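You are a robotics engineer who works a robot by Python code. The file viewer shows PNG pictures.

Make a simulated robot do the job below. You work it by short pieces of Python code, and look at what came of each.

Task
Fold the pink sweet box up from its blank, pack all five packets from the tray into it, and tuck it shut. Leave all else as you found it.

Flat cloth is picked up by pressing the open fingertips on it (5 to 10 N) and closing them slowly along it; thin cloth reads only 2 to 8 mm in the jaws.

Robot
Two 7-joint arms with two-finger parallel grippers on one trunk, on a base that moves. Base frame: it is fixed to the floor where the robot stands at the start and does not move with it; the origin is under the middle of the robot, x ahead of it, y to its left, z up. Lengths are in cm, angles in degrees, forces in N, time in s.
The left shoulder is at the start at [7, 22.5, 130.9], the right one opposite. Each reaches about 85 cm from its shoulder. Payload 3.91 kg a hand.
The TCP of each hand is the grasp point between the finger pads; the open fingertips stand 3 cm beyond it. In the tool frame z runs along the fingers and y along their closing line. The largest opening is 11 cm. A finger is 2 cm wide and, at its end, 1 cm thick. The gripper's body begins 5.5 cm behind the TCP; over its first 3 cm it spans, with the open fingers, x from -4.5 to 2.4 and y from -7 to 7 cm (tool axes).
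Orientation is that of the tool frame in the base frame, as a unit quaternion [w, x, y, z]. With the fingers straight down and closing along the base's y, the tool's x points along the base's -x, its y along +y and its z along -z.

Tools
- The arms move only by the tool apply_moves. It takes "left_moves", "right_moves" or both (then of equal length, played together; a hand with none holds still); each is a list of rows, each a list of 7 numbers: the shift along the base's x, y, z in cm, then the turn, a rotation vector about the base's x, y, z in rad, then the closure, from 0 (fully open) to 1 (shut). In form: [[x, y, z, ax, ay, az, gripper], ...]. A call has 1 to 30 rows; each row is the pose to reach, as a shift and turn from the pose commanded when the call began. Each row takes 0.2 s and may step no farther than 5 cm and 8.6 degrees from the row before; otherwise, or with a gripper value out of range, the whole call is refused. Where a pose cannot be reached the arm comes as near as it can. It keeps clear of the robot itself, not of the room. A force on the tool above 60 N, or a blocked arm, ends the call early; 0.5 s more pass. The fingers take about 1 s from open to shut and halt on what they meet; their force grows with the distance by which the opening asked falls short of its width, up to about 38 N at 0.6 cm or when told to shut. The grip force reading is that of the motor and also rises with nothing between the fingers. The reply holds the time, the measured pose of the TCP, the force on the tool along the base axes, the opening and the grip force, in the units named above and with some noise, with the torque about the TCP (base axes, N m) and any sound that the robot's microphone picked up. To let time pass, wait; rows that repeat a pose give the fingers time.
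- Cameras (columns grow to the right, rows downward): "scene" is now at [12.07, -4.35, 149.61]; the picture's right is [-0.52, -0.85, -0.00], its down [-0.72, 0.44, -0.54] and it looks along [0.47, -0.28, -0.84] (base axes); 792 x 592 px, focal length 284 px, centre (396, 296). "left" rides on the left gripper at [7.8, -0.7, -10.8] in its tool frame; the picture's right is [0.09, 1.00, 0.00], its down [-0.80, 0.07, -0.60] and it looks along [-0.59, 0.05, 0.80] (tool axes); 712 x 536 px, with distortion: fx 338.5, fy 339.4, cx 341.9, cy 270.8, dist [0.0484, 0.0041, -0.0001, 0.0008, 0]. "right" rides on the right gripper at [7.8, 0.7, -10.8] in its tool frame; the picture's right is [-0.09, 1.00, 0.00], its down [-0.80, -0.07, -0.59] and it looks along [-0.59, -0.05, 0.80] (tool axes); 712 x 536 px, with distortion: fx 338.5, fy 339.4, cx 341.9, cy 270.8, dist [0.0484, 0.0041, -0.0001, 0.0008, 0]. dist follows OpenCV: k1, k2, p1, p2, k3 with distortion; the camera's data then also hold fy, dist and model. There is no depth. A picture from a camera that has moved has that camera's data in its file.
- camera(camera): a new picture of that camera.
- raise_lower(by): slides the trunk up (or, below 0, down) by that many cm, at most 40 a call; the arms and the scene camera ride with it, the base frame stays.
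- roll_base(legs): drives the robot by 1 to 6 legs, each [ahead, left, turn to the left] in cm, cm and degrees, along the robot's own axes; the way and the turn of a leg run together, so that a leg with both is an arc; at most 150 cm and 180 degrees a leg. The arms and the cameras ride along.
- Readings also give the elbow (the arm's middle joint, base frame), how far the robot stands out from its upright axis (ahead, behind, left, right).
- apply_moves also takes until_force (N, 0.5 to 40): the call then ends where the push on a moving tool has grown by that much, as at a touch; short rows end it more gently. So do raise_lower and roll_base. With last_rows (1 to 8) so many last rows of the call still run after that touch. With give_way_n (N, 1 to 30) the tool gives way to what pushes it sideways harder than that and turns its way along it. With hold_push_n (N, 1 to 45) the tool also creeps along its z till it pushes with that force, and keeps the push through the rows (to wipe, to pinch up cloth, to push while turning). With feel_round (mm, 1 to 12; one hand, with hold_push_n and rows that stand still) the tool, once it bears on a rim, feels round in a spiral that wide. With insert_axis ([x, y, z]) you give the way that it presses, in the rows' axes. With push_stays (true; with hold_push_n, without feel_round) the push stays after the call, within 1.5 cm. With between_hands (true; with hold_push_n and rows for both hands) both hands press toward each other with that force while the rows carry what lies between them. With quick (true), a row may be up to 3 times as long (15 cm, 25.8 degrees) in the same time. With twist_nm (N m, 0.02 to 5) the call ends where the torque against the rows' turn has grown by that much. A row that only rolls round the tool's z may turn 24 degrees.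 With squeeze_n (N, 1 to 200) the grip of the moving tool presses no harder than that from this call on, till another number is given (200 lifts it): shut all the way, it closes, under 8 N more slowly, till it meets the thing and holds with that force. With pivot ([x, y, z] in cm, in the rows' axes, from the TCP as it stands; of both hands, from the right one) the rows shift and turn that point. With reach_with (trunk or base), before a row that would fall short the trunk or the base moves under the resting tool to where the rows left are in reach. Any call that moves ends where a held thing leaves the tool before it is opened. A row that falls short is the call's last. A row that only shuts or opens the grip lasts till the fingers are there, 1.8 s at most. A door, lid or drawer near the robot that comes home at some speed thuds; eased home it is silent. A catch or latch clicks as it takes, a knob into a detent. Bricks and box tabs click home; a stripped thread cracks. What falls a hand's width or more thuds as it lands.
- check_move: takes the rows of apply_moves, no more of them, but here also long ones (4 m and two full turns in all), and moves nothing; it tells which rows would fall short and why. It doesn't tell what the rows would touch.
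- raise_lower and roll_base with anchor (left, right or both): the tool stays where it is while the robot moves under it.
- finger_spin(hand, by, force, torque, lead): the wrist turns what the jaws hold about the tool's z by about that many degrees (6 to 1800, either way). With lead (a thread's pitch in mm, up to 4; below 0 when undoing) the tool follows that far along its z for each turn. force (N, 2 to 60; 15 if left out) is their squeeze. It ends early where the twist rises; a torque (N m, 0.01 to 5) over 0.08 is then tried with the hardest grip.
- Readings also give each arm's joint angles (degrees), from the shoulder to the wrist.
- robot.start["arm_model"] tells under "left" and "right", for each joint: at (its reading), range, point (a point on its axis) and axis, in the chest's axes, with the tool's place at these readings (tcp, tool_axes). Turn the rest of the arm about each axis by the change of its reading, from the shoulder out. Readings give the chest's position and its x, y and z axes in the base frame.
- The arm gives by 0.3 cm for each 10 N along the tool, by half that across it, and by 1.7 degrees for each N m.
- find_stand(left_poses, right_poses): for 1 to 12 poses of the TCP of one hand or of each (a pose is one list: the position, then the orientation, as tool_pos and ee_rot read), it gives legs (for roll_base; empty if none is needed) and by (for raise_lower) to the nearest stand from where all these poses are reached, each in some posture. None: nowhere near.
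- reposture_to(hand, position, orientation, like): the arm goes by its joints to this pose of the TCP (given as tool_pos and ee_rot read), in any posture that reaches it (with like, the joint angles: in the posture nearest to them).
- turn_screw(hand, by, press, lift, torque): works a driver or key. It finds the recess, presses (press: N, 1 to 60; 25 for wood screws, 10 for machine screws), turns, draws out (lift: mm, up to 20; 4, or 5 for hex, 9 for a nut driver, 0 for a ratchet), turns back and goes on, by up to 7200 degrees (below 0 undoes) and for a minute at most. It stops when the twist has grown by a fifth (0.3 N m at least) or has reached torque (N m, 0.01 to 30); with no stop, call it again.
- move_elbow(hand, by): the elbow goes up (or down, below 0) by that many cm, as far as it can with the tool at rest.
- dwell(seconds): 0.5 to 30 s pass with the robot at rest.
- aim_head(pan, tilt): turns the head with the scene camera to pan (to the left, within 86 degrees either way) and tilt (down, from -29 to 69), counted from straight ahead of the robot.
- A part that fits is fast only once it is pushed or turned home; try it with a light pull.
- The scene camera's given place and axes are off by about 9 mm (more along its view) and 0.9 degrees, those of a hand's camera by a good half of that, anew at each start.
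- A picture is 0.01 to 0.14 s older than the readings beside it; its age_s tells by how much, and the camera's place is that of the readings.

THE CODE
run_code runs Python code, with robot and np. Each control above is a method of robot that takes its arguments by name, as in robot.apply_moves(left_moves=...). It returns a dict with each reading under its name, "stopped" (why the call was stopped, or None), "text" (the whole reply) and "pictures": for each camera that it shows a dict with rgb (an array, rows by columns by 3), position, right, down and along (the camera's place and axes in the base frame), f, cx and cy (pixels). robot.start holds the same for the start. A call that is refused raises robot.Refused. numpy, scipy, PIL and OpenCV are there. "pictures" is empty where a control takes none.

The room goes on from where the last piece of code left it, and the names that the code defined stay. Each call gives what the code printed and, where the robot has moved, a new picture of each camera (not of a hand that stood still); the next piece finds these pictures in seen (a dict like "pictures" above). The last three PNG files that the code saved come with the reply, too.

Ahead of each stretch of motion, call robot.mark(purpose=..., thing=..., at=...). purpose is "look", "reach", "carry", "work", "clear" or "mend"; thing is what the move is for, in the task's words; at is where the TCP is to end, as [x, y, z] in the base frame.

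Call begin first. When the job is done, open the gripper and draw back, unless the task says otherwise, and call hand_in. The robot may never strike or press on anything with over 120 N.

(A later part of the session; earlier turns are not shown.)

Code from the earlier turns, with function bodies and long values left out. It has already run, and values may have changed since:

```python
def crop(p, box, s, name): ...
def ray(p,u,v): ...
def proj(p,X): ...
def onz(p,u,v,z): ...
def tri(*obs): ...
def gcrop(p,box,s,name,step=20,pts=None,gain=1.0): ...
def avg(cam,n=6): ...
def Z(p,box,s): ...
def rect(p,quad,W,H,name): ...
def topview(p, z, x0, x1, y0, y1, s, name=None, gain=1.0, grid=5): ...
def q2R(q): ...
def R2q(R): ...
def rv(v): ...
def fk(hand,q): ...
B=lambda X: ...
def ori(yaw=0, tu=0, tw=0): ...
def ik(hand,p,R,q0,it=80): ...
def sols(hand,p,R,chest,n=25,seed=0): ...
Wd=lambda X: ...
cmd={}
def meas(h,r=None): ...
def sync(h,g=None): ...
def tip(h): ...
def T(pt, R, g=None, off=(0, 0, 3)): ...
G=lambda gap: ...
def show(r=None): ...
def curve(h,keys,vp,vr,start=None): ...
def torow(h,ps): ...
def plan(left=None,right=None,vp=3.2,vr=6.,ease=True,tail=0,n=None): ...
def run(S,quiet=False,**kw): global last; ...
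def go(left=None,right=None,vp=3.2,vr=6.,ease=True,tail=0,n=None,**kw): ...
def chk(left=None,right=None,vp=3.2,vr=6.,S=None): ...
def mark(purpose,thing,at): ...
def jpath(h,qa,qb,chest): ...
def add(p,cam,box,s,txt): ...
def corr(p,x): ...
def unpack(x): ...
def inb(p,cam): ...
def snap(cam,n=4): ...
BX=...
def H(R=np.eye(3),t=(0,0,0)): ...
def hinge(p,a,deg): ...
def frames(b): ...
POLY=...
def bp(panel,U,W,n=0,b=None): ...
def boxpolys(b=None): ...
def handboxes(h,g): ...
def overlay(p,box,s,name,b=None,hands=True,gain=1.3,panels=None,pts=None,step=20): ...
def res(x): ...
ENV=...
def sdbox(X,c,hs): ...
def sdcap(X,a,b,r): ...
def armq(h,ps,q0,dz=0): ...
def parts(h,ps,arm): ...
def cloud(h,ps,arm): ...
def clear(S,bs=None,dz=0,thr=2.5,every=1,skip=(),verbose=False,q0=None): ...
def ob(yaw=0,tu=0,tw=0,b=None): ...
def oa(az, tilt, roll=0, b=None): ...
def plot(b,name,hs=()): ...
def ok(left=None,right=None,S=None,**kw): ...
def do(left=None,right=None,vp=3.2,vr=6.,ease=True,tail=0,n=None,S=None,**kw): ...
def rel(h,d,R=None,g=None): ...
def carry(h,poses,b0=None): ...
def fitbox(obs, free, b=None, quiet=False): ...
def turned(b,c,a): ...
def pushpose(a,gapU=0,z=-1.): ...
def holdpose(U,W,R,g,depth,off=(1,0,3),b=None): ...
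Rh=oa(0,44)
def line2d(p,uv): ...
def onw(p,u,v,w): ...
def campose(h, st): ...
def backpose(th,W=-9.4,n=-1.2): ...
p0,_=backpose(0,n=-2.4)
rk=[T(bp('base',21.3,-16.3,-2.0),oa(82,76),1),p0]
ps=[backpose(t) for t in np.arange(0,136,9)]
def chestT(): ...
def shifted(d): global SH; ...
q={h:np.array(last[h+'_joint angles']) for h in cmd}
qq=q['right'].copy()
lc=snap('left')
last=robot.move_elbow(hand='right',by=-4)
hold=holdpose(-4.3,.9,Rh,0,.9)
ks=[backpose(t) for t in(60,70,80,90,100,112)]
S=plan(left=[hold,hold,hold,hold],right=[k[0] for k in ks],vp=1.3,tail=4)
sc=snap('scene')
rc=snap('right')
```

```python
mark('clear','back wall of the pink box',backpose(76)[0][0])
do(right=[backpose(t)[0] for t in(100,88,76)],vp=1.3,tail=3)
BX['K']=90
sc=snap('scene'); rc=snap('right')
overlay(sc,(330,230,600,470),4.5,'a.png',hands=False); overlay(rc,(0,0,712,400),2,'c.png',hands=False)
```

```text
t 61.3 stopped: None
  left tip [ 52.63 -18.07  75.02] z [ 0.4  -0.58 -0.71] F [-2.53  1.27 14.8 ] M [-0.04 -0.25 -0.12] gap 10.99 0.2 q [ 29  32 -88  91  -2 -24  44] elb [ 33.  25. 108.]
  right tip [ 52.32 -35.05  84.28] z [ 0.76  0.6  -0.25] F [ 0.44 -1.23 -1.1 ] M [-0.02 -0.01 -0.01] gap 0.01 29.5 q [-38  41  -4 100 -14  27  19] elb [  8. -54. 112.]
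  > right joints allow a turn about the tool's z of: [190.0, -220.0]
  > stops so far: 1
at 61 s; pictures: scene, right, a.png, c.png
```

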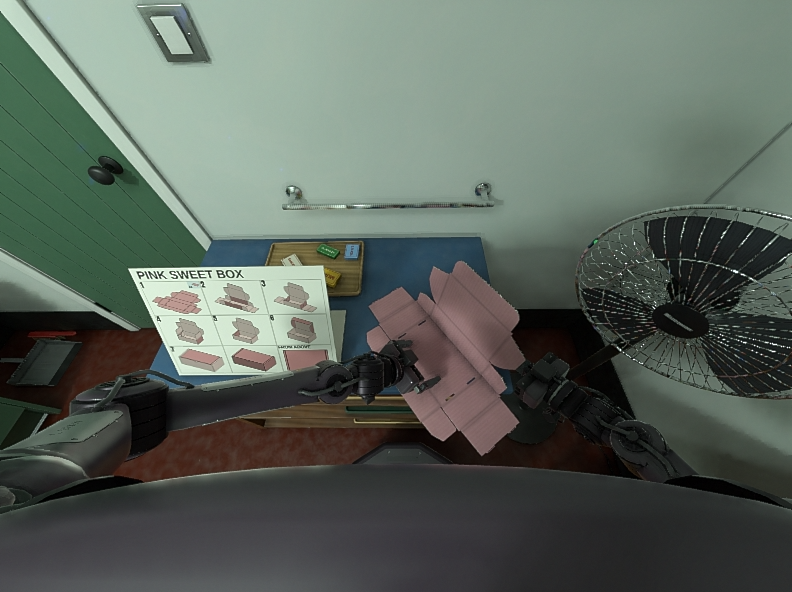

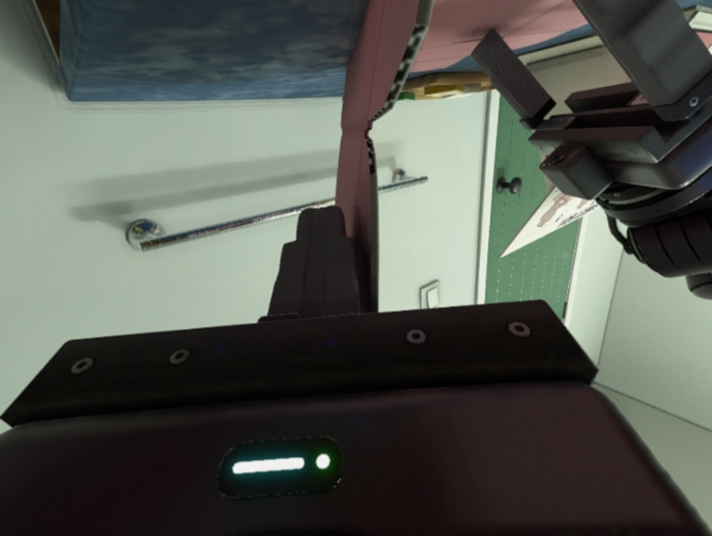

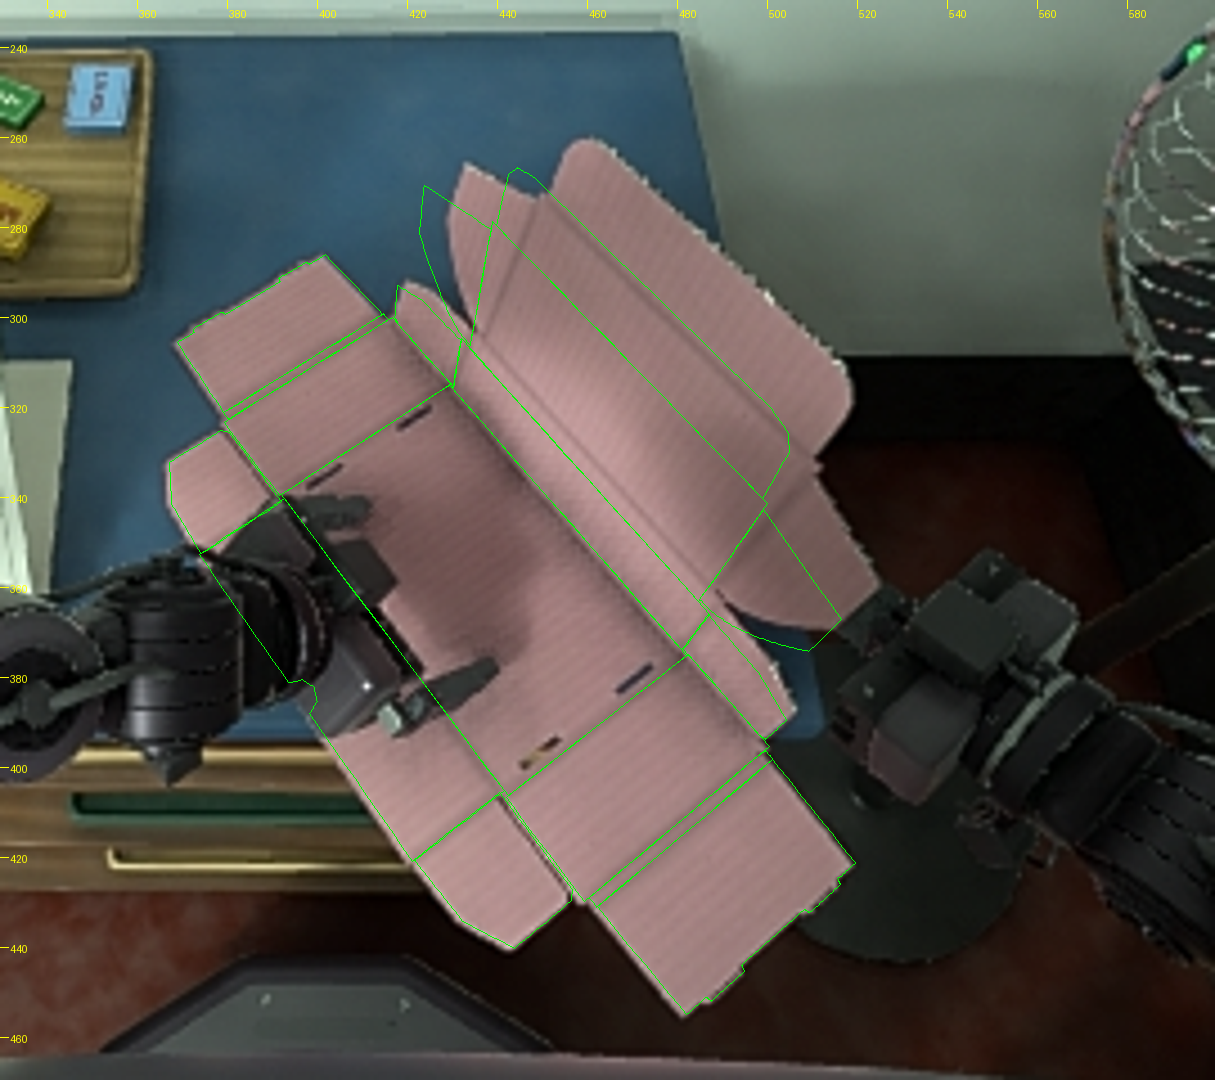

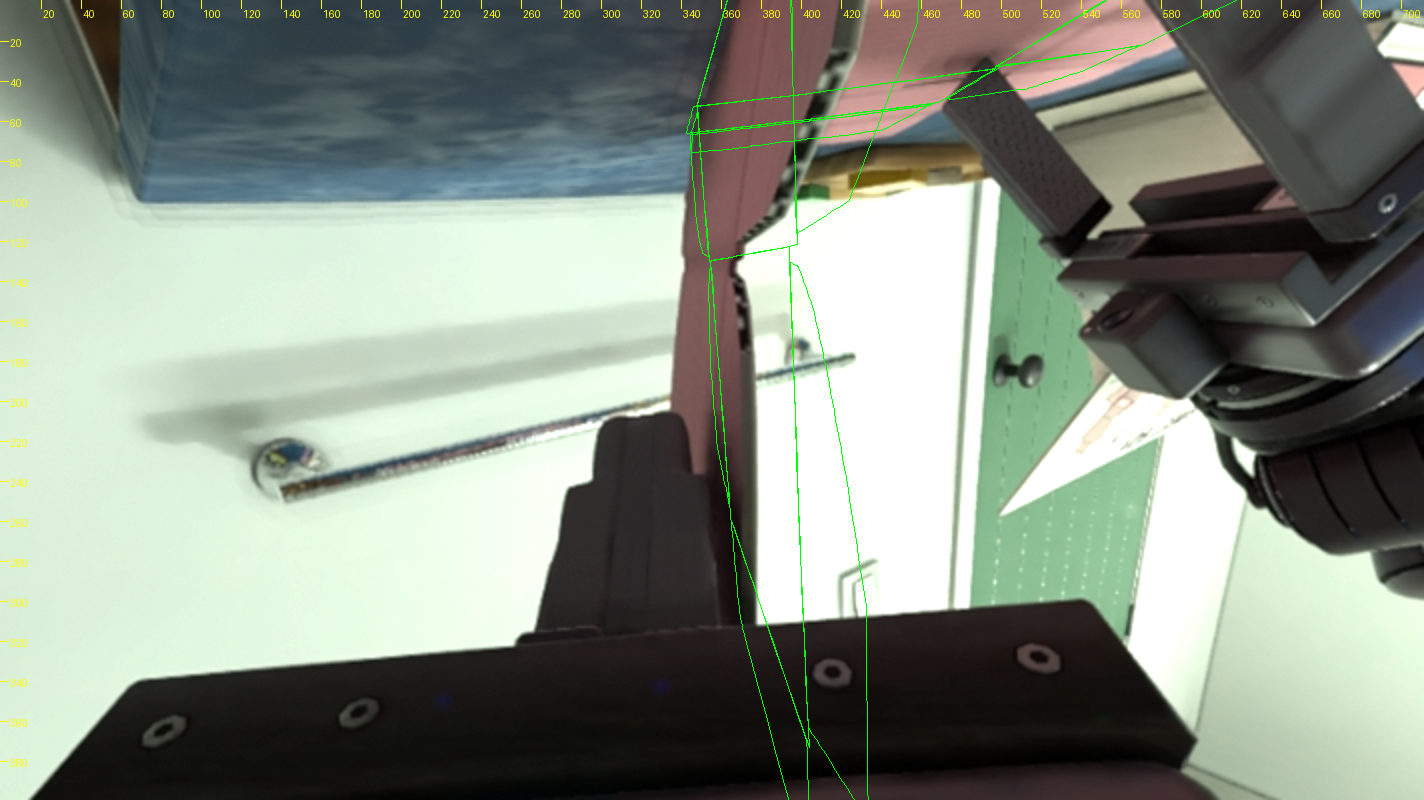

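```python
last=robot.dwell(seconds=2); show()
mark('look','how far the back wall springs back',backpose(45)[0][0])
do(right=[backpose(t)[0] for t in(66,55,45)],vp=1.3,tail=8)
BX['K']=50
sc=snap('scene'); rc=snap('right')
overlay(sc,(330,230,600,470),4.5,'a.png',hands=False); overlay(rc,(0,0,712,400),2,'c.png',hands=False)
```

```text
t 63.3 stopped: None
  left tip [ 52.64 -18.07  75.02] z [ 0.4  -0.58 -0.71] F [-2.1   0.46 15.2 ] M [-0.05 -0.26 -0.07] gap 10.99 0.0 q [ 29  32 -88  91  -2 -24  44] elb [ 33.  25. 108.]
  right tip [ 52.32 -35.05  84.28] z [ 0.76  0.6  -0.25] F [-0.64 -1.42 -0.3 ] M [ 0.    0.02 -0.01] gap 0.01 29.1 q [-38  41  -4 100 -14  27  19] elb [  8. -54. 112.]
  > stops so far: 1
t 66.2 stopped: None
  left tip [ 52.64 -18.07  75.02] z [ 0.4  -0.58 -0.71] F [-1.27  0.48 15.3 ] M [ 0.01 -0.26 -0.11] gap 10.99 0.1 q [ 29  32 -88  91  -2 -24  44] elb [ 33.  25. 108.]
  right tip [ 55.6  -39.53  82.16] z [ 0.8   0.57 -0.18] F [ 1.   -0.24  0.6 ] M [ 0.   -0.01 -0.02] gap 0.01 29.8 q [-29  39  -6  85 -16  37  19] elb [ 11. -53. 109.]
  > right joints allow a turn about the tool's z of: [190.0, -230.0]
  > stops so far: 1
at 66 s; pictures: scene, right, a.png, c.png
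```

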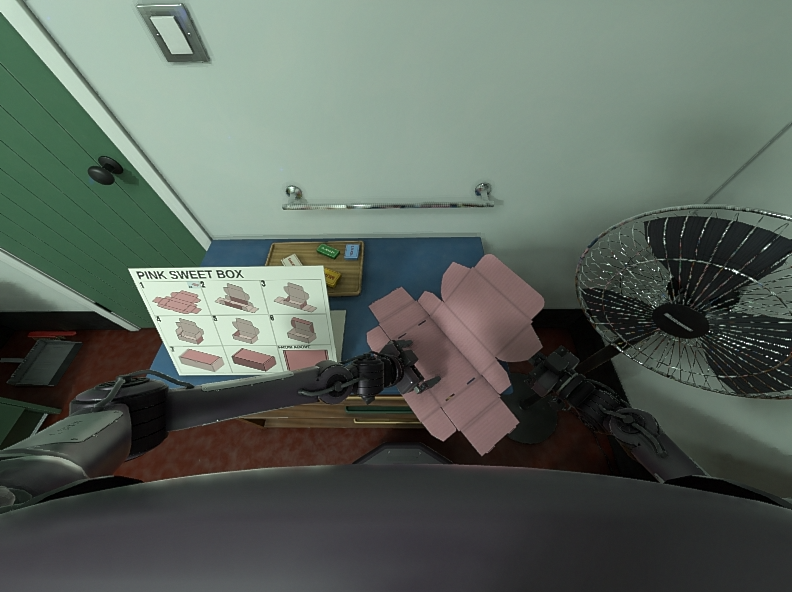

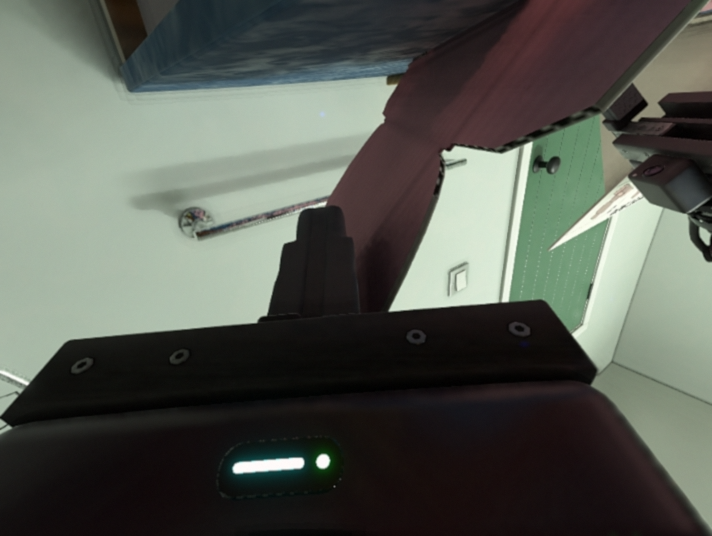

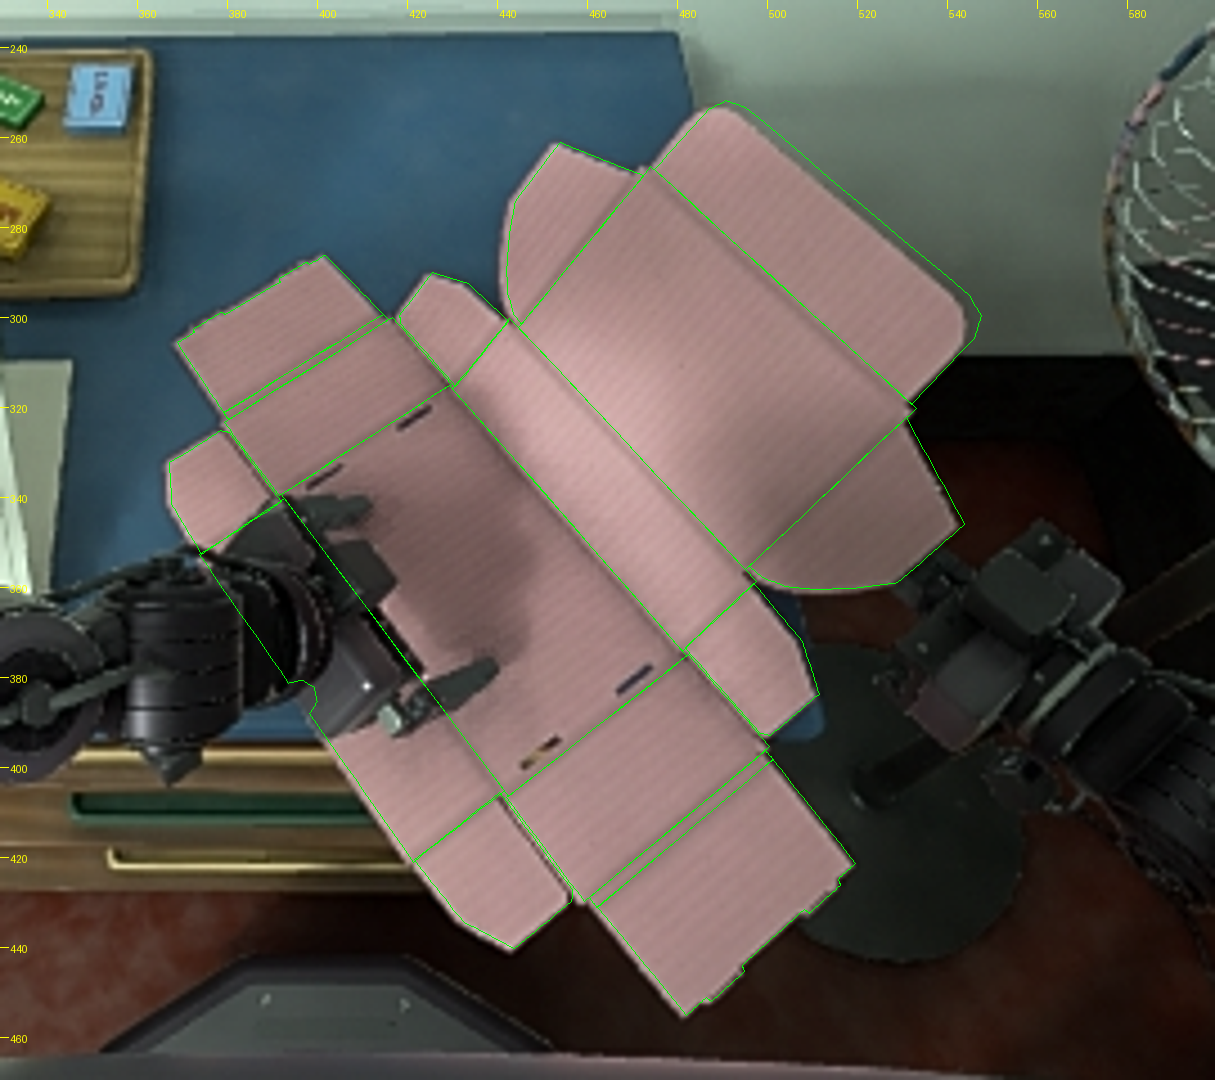

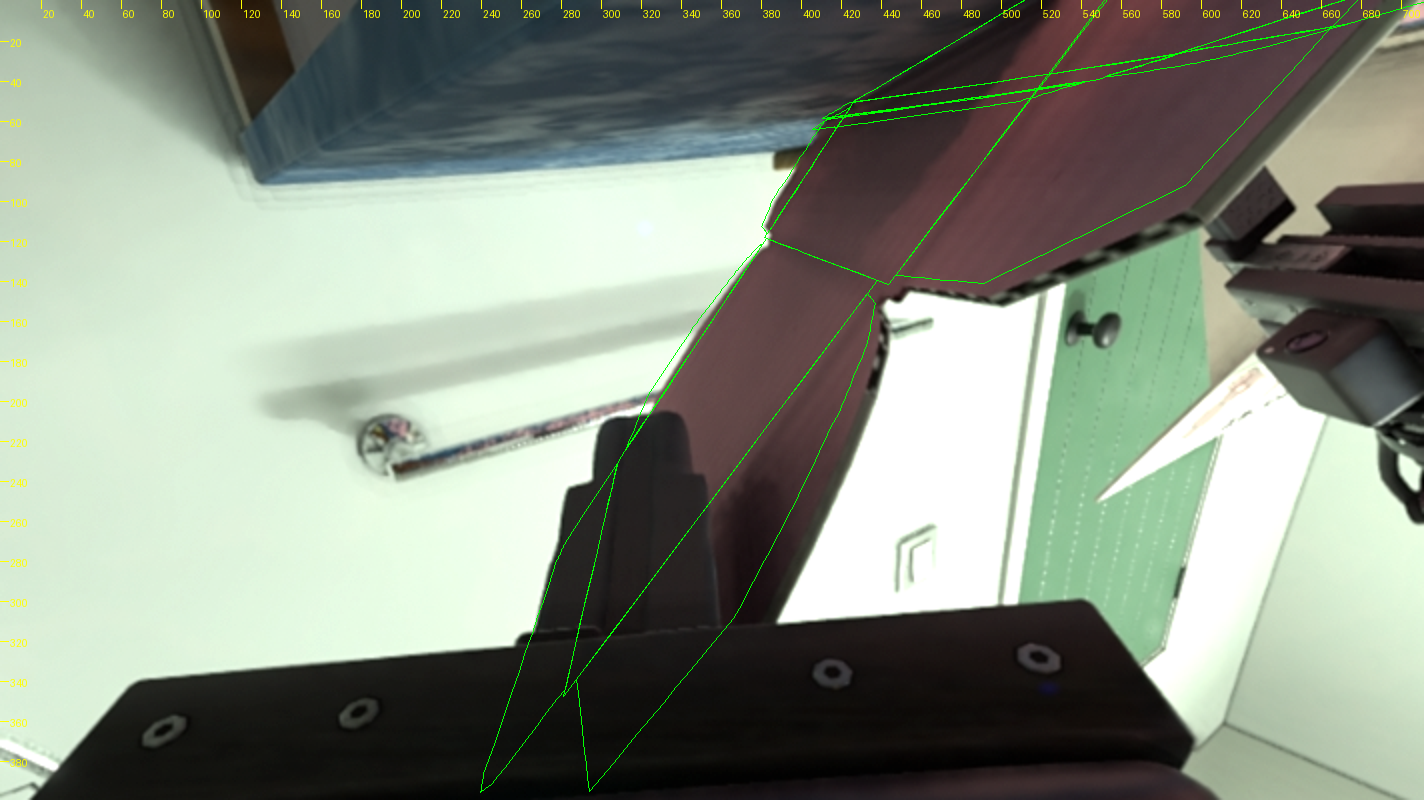

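```python
def support(R,g,n):
    # offset (tool frame) of the fingertip point that reaches farthest along direction n
    a=5.5*(1-g); C=np.array([[x,s*(a+y),z] for x in(-.95,.95) for s in(1,-1) for y,z in((0,3),(.65,3),(.9,2.85),(1,2.6),(1,1.5))])
    return C[np.argmax(C@(R.T@n))]
def onpanel(panel,U,W,R,b,g=1,gap=0.,side=-1):
    # closed fingertips touch the panel's outer (side=-1) face, tip middle over the point U,W
    M=frames(b)[panel]; n=M[:3,2]*side; X=(M@[U,W,0,1])[:3]
    d=(R@(support(R,g,-n)-[0,0,3]))@(-n)
    return T(X+n*(d+.08+gap),R,g)
def backpose2(th,gap=0.):
    b=dict(BX,K=th); I=lambda v:np.interp(th,[45,60,90,110,132,165],v)
    R=oa(I([90,95,96,108,128,128]),I([80,79,70,55,38,30]))
    return onpanel('K',6.65+I([12,11,10,9,8.2,7.2]),I([-9.4,-9.4,-9,-7,-4,-4]),R,b,gap=gap),b
ks=[backpose2(t) for t in(55,70,85,100,110,121,132)]
q=clear({'right':[k[0] for k in ks]},[k[1] for k in ks],thr=3,skip=('bench',))
out=T(bp('base',-16.5,-1,2.6),Rh,0); lk=[holdpose(-4.8,.9,Rh,0,-.7),out]
S=plan(left=lk); q=clear(S,ks[-1][1],q0=q,skip=('bench','base'))
k2=[backpose2(t) for t in(140,150,162)]
clear({'right':[k[0] for k in k2],'left':[out]*3},[k[1] for k in k2],q0=q,thr=3)
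print(ok(right=[k[0] for k in ks+k2]),ok(left=lk))
for k in ks+k2: print(k[0][0]+3*k[0][1][:,2])
```

```text
right margin (28, 'j1', 2) q end [  1.  48. -30. 102. -52. -13.  23.]
     K {'tip': (1.1, 6)}
     dR {'tip': (0.1, 1), 'fing': (-0.4, 0), 'body': (-1.0, 4), 'body2': (2.1, 4)}
     lid {'tip': (0.0, 3), 'fing': (0.1, 3), 'body': (2.3, 5)}
     tuck {'body': (2.6, 5)}
left margin (35, 'j4', 5) q end [ 23.  53. -93. 109.   8. -22.  38.]
right margin (33, 'j5', 0) q end [  5.  44. -37.  99. -51. -23.  23.]
     K {'tip': (0.3, 2)}
     lid {'tip': (-0.0, 0)}
left margin (35, 'j4', 2) q end [ 23.  53. -93. 109.   8. -22.  38.]
True True
[ 54.62 -38.4   82.63]
[ 53.1  -36.    83.78]
[ 51.61 -33.53  84.25]
[ 50.93 -30.7   83.75]
[ 50.87 -28.87  82.99]
[ 51.19 -26.72  81.98]
[ 51.67 -24.78  80.67]
[ 51.29 -24.24  79.74]
[ 50.95 -23.75  78.52]
[ 50.71 -23.41  76.99]
at 66 s; pictures: scene
```

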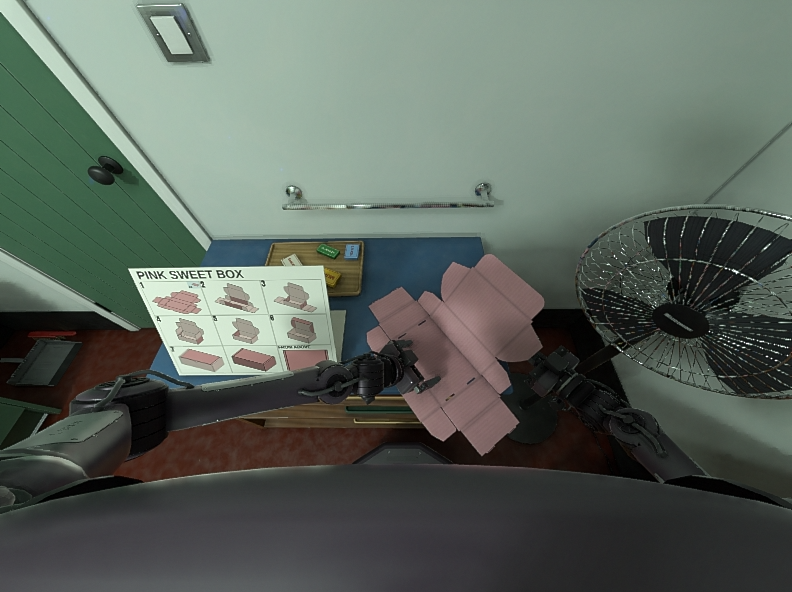

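```python
def handboxes(h,g):
    a=5.5*(1-g); L=[]
    for s in(1,-1):
        L+=[('tip',(0,s*(a+.5),2.15),(.97,.5,.85)),('fing',(0,s*(a+.7),-2.1),(1.,.7,3.4)),('carr',(0,s*(a+.8),-5.7),(1.2,.9,1.2))]
    L+=[('body',(0,0,-7.9),(2.5,6.3,2.4)),('knob',(-3.45,0,-7.3),(1.1,1.5,1.8)),('wrist',(0,0,-13.6),(3.8,3.8,3.2)),('cam',(8.4,.7 if h=='right' else -.7,-11.7),(1.9,1.6,1.9)),('brk',(5.5,0,-13.),(2,1.2,1.5))]
    return L
overlay(rc,(400,0,712,330),4,'a.png',panels=[])
def backpose2(th,gap=0.):
    b=dict(BX,K=th); I=lambda v:np.interp(th,[45,60,90,110,132,165],v)
    R=oa(I([90,96,100,116,128,128]),I([80,79,72,60,38,30]))
    return onpanel('K',6.65+I([12,11,10,9,8.2,7.2]),I([-9.4,-9.4,-9.2,-8.2,-4.5,-4.5]),R,b,gap=gap),b
ks=[backpose2(t) for t in(55,70,85,100,110,121,132)]
kk=[backpose2(t) for t in np.arange(55,133,5.5)]
q=clear({'right':[k[0] for k in kk]},[k[1] for k in kk],thr=3,skip=('bench',))
```

```text
right margin (29, 'j1', 6) q end [  1.  49. -30. 103. -51. -12.  23.]
     K {'tip': (1.1, 14)}
     dR {'tip': (0.1, 8), 'fing': (-0.3, 0), 'carr': (1.1, 6), 'body': (1.1, 9), 'knob': (1.1, 6)}
     lid {'tip': (-0.0, 14), 'fing': (0.5, 9)}
at 66 s; pictures: a.png
```

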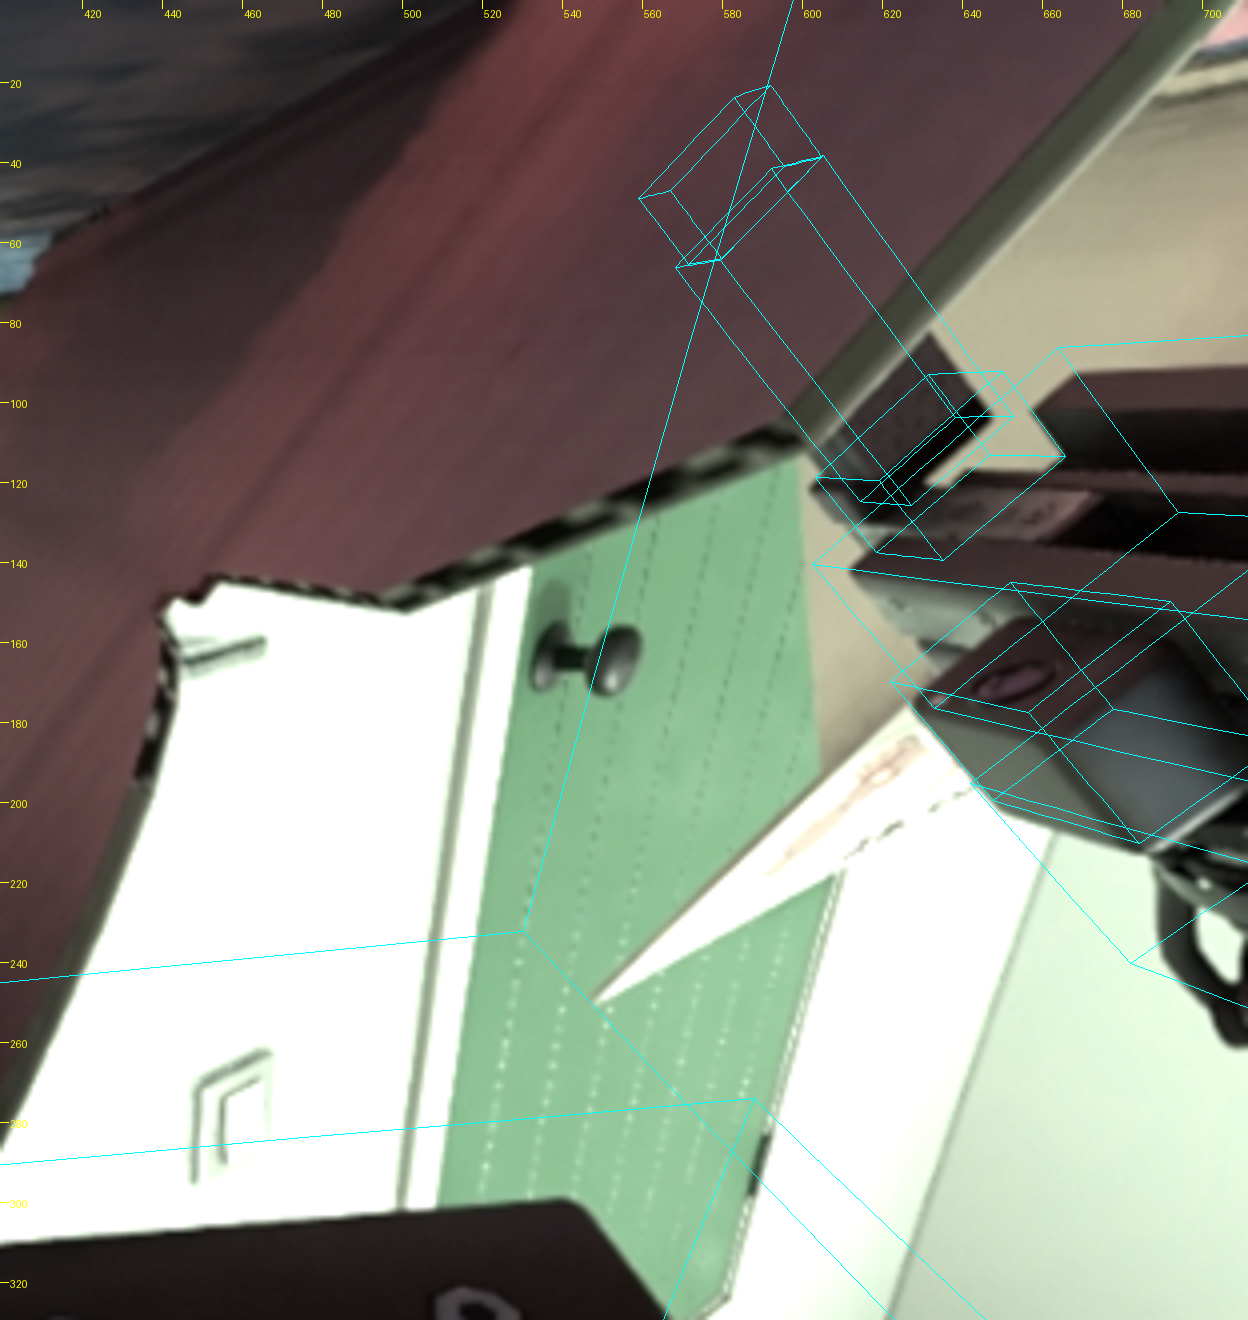

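```python
mark('work','back wall of the pink box, folding it over to set the crease',k2[-1][0][0])
do(right=[k[0] for k in ks],vp=1.5,vr=5)
k2=[backpose2(t) for t in(134,137,141,150,162)]
SL=plan(left=lk,vp=2.2); n=len(SL['left'])
SR=plan(right=[k[0] for k in k2[:3]],n=n)
do(S={**SL,**SR})
do(right=[k[0] for k in k2[3:]],vp=.8,tail=5)
BX['K']=162
sc=snap('scene'); lc=snap('left')
overlay(sc,(330,230,600,470),4.5,'a.png',hands=False); overlay(lc,(0,0,712,400),2,'c.png',hands=False)
```

```text
t 70.0 stopped: None
  left tip [ 52.65 -18.07  75.02] z [ 0.4  -0.58 -0.71] F [-1.88  0.41 14.5 ] M [-0.02 -0.26 -0.13] gap 10.99 0.1 q [ 29  32 -88  92  -2 -24  44] elb [ 33.  25. 108.]
  right tip [ 51.18 -24.97  80.9 ] z [ 0.18  0.59 -0.79] F [ 0.14 -1.62  1.6 ] M [-0.02 -0.01 -0.02] gap 0.01 29.6 q [  0  49 -30 104 -52 -14  24] elb [ 22. -57. 110.]
  > right joints allow a turn about the tool's z of: [170.0, -210.0]
  > stops so far: 1
t 72.7 stopped: None
  left tip [43.62 -8.31 76.92] z [ 0.4  -0.57 -0.72] F [-0.12  0.07  0.2 ] M [ 0.01  0.02 -0.01] gap 11.0 0.1 q [ 22  53 -93 111   9 -22  37] elb [ 27.  34. 112.]
  right tip [ 50.89 -24.22  79.95] z [ 0.17  0.56 -0.81] F [-0.8  -0.12  5.9 ] M [0.05 0.04 0.02] gap 0.01 29.5 q [  0  48 -31 104 -51 -16  24] elb [ 22. -56. 110.]
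  > left joints allow a turn about the tool's z of: [230.0, -190.0]
  > right joints allow a turn about the tool's z of: [170.0, -210.0]
  > stops so far: 1
t 74.5 stopped: None
  left tip [43.42 -8.26 76.99] z [ 0.4  -0.57 -0.72] F [-1.59  2.36 -0.2 ] M [0.01 0.   0.02] gap 11.0 0.1 q [ 22  53 -93 110   9 -22  37] elb [ 27.  34. 112.]
  right tip [ 50.35 -23.3   78.15] z [ 0.15  0.5  -0.86] F [-4.26 -3.36 29.1 ] M [0.09 0.15 0.  ] gap 0.01 29.3 q [  3  44 -35 102 -52 -24  24] elb [ 23. -55. 109.]
  > right joints allow a turn about the tool's z of: [180.0, -210.0]
  > stops so far: 1
at 76 s; pictures: scene, right, left, a.png, c.png
```

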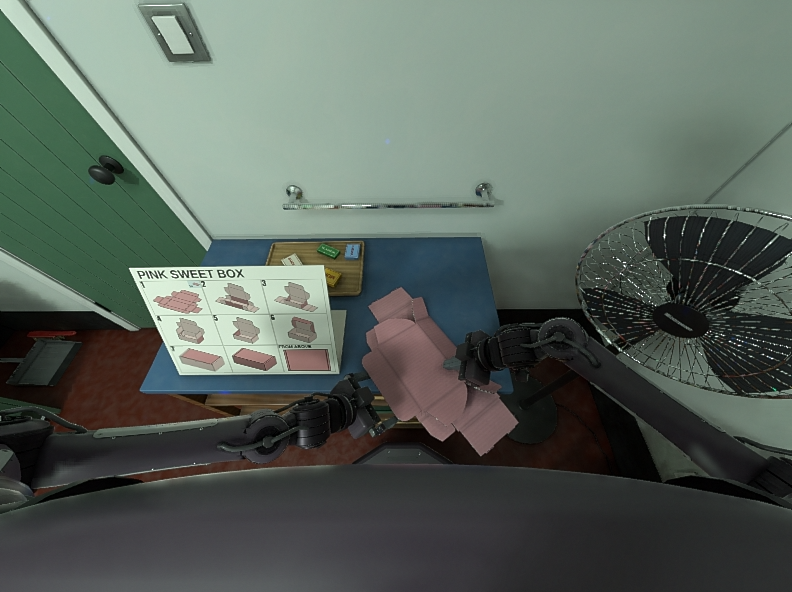

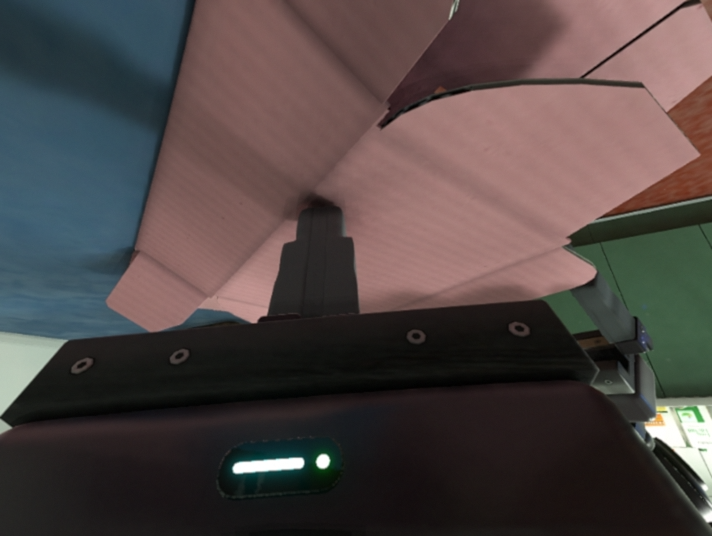

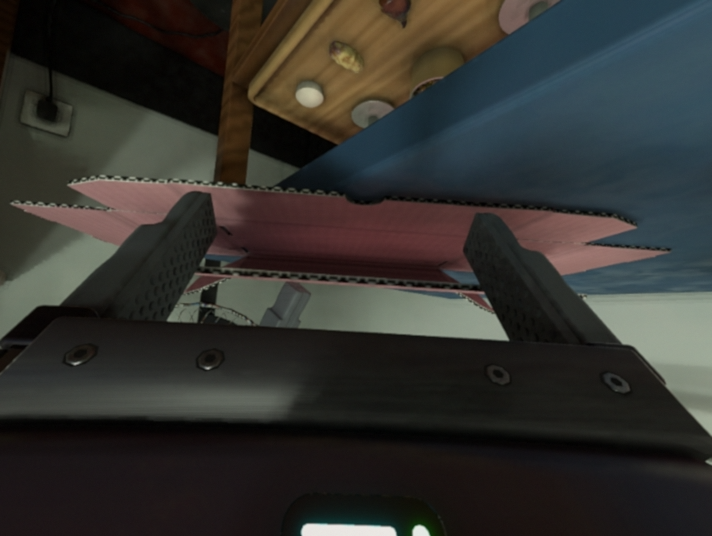

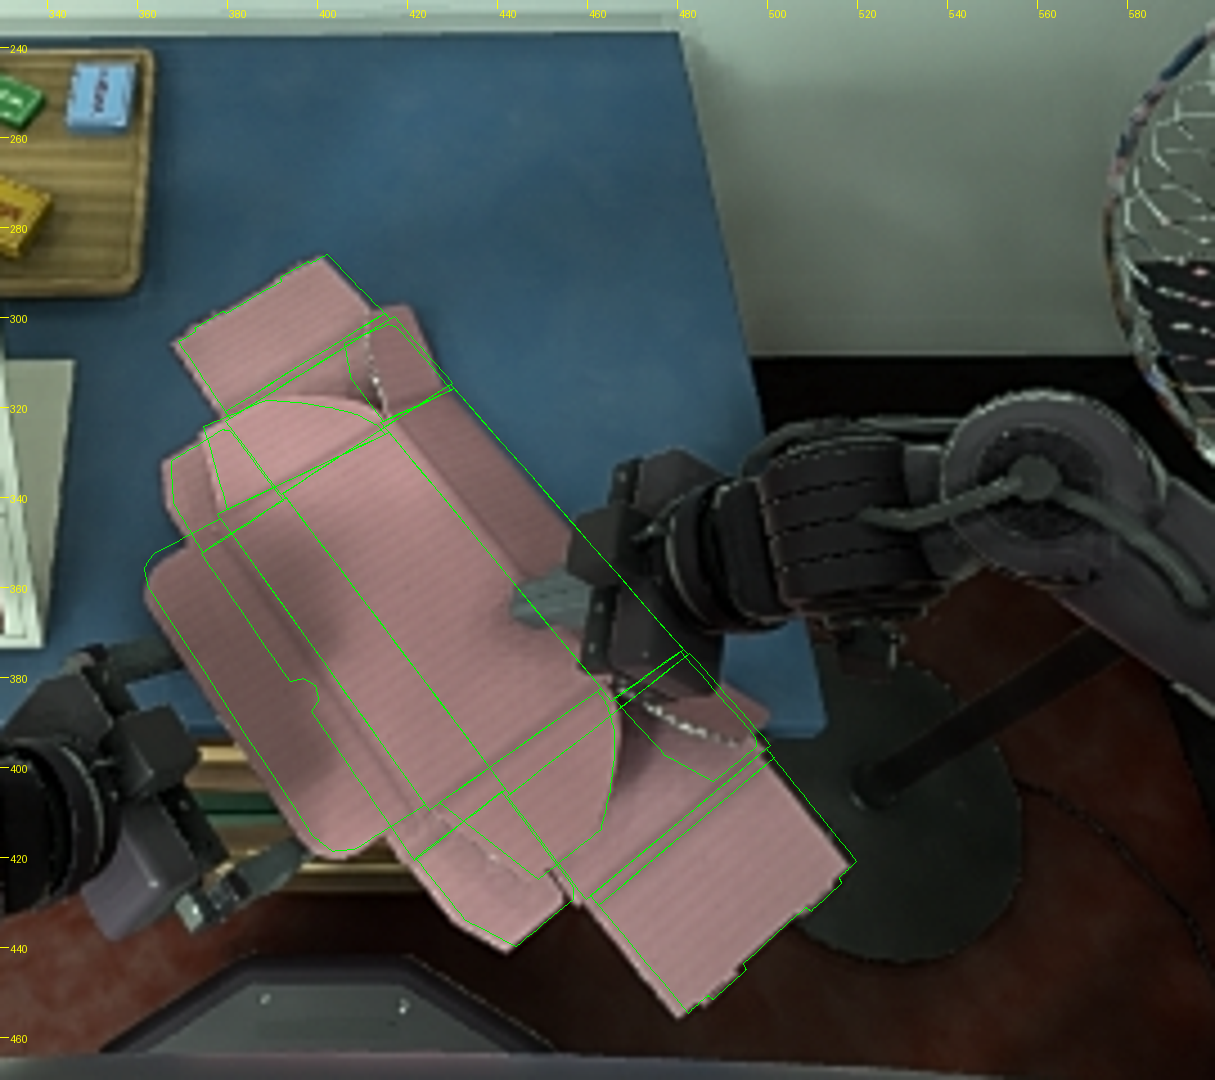

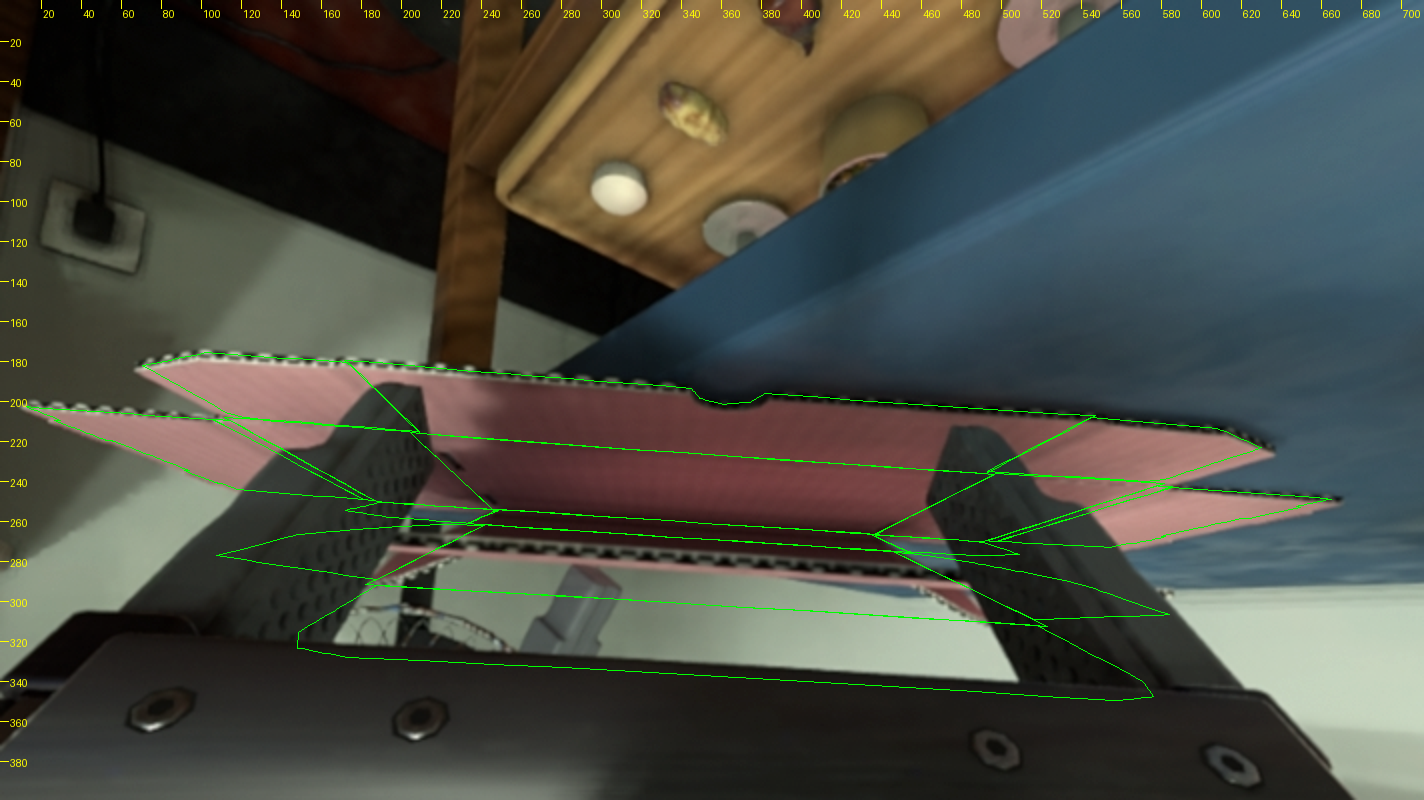

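```python
rc=snap('right')
zr=lambda u,v:(rc,u,v); z=Z(sc,(330,230),4.5); y=Z(lc,(0,0),2)
o=[(*zr(388,102),'K',13,-10.55),(*zr(206,297),'K',13,10.55),(*zr(136,251),'K',6.9,10.55),(*zr(645,84),'dR',18.7,-15.2),(*zr(699,155),'dR',23.35,-15.2),(*zr(567,238),'dR',25.3,-9.7),
(*zr(151,332),'eKL',11.18,16.8),(*zr(106,301),'eKL',7.1,16.7),(*z(768,714),'eKR',7.1,-16.7),(*z(408,305),'eKL',7.1,16.7),(*z(205,428),'dL',23.35,15.2),(*y(390,543),'tuck',31.5,-8.7),(*y(968,582),'tuck',31.5,8.7),
(*z(172,345),'iL',-6.1,24),(*z(325,256),'iL',6.1,24),(*z(854,861),'iR',6.1,-24),(*z(678,1018),'iR',-6.1,-24)]
b=fitbox(o,['u','w','yaw','K','lid','tuck','eKL','eKR'],dict(BX,K=140,lid=35,eKL=-30,eKR=-30))
overlay(rc,(0,0,712,400),2,'c.png',b=b,hands=False); overlay(sc,(330,230,600,470),4.5,'a.png',b=b,hands=False)
```

```text
{'u': 54.04, 'w': -20.68, 'yaw': -55.68, 'K': 150.89, 'lid': 21.57, 'tuck': -0.72, 'eKL': -22.84, 'eKR': -24.83} res [ -0.8   0.7   0.7   1.2  -4.2  -0.7   0.1  -0.6   1.   -0.8  -8.7   1.7   0.2  -2.9  -2.4   0.1  -0.   -0.   -0.3  -0.3  -1.4   0.3 -34.3  -4.1 112.5   4.9
   0.4  -1.4  -0.4  -0.7  -2.1   1.1  -1.2  -0.5]
at 78 s; pictures: c.png, a.png
```

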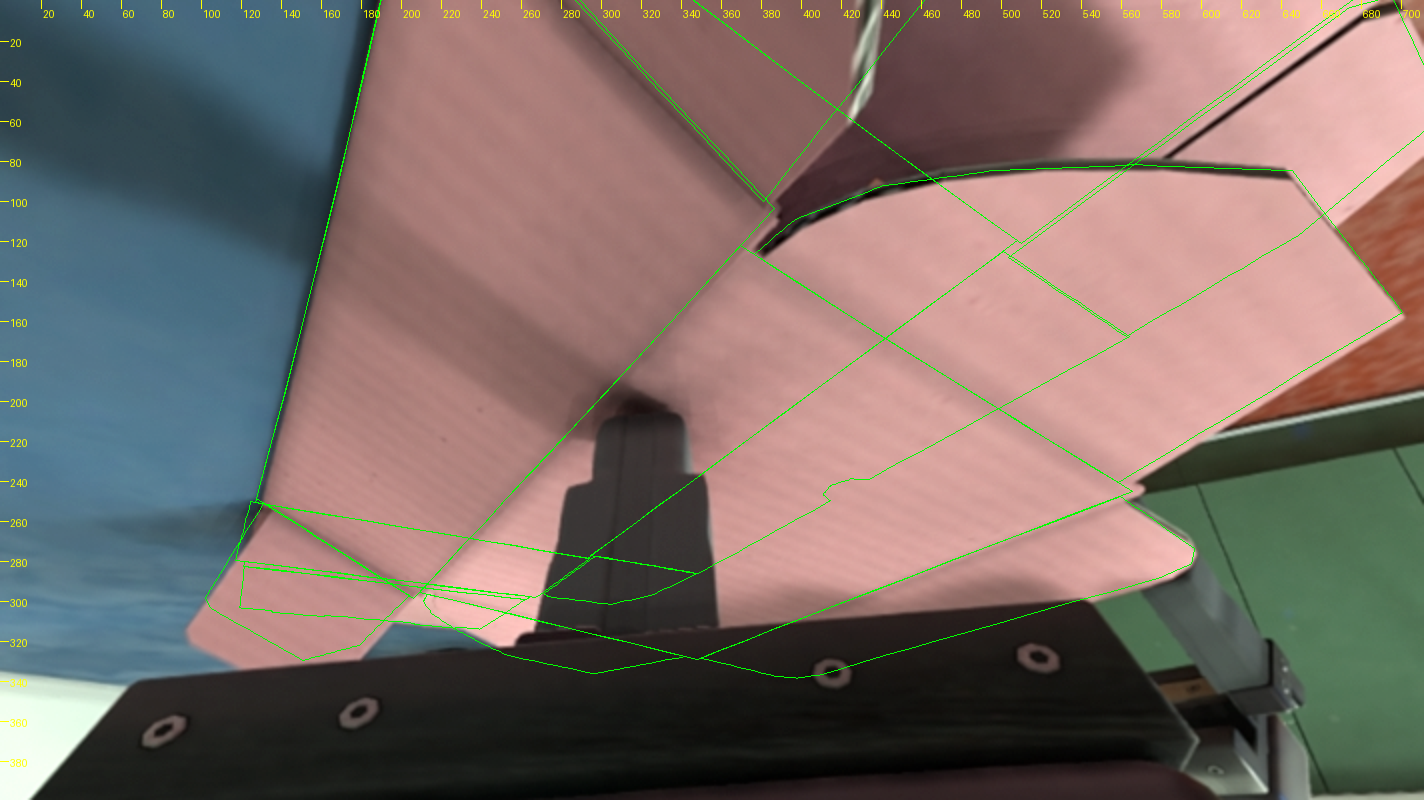

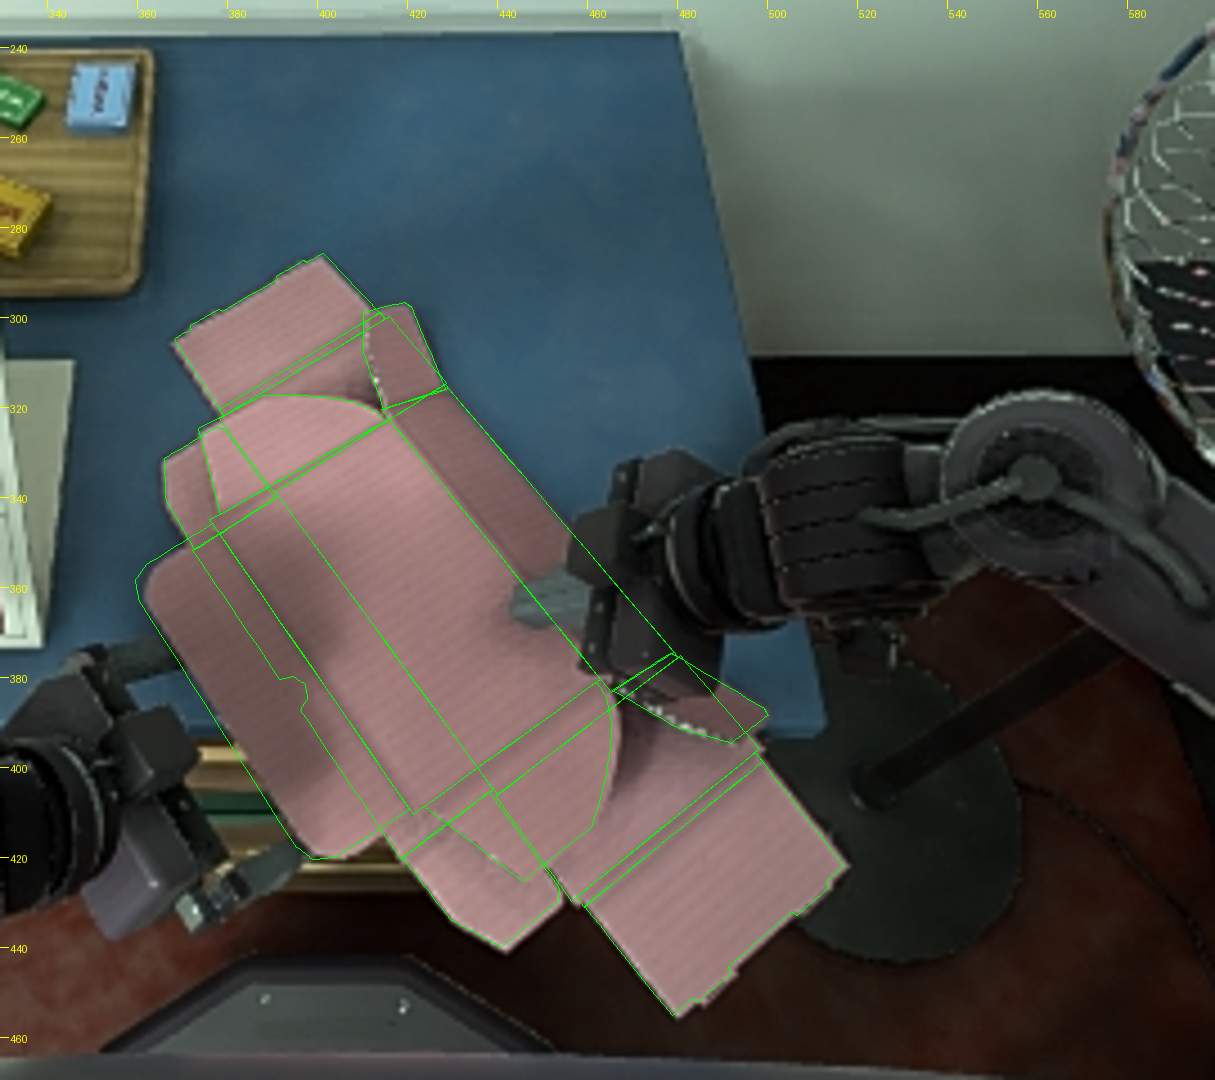

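```python
BX.update(u=54.05,w=-20.9,yaw=-55.3)
def backpose3(th,gap=0.):
    b=dict(BX,K=th,lid=0); I=lambda v:np.interp(th,[60,90,110,132,165],v)
    R=oa(I([125,128,128,128,128]),I([62,56,46,38,30]))
    return onpanel('K',6.65+I([7,7,7,7,7.2]),I([-8,-6.5,-5,-4.5,-4.5]),R,b,gap=gap),b
kk=[backpose3(t) for t in(148,135,120,105,90,72)]
clear({'right':[k[0] for k in kk]},[k[1] for k in kk],thr=2.5,skip=('bench',))
mark('clear','back wall of the pink box',kk[-1][0][0])
do(right=[k[0] for k in kk],vp=1.6,vr=5,tail=2)
BX.update(K=85,lid=5,eKL=-10,eKR=-10)
sc=snap('scene'); lc=snap('left'); rc=snap('right')
overlay(sc,(330,230,600,470),4.5,'a.png',hands=False); overlay(lc,(0,100,712,400),2,'b.png',hands=False); overlay(rc,(0,0,712,400),2,'c.png',hands=False)
```

```text
right margin (33, 'j5', 1) q end [ -2.  52. -24.  81. -50.  25.   7.]
     K {'tip': (0.2, 2)}
     dR {'body': (-0.5, 5), 'fing': (0.5, 5), 'carr': (1.8, 5), 'knob': (0.5, 5), 'wrist': (2.3, 5)}
     fan {'j5': (3.5, 5), 'j6': (5.0, 5), 'fore': (4.8, 5)}
     lid {'tip': (-0.0, 2), 'fing': (0.3, 5), 'knob': (2.3, 5)}
t 80.6 stopped: None
  left tip [43.62 -8.32 76.89] z [ 0.4  -0.57 -0.72] F [0.55 0.26 0.3 ] M [0.02 0.01 0.03] gap 11.0 0.0 q [ 22  53 -93 111   9 -22  37] elb [ 27.  34. 112.]
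  right tip [ 53.65 -33.05  80.28] z [ 0.28  0.81 -0.51] F [0.43 0.33 0.4 ] M [0.   0.03 0.  ] gap 0.01 29.2 q [ -4  52 -23  84 -48  24   8] elb [ 21. -58. 111.]
  > right joints allow a turn about the tool's z of: [180.0, -200.0]
  > stops so far: 1
at 81 s; pictures: scene, right, a.png, b.png, c.png
```

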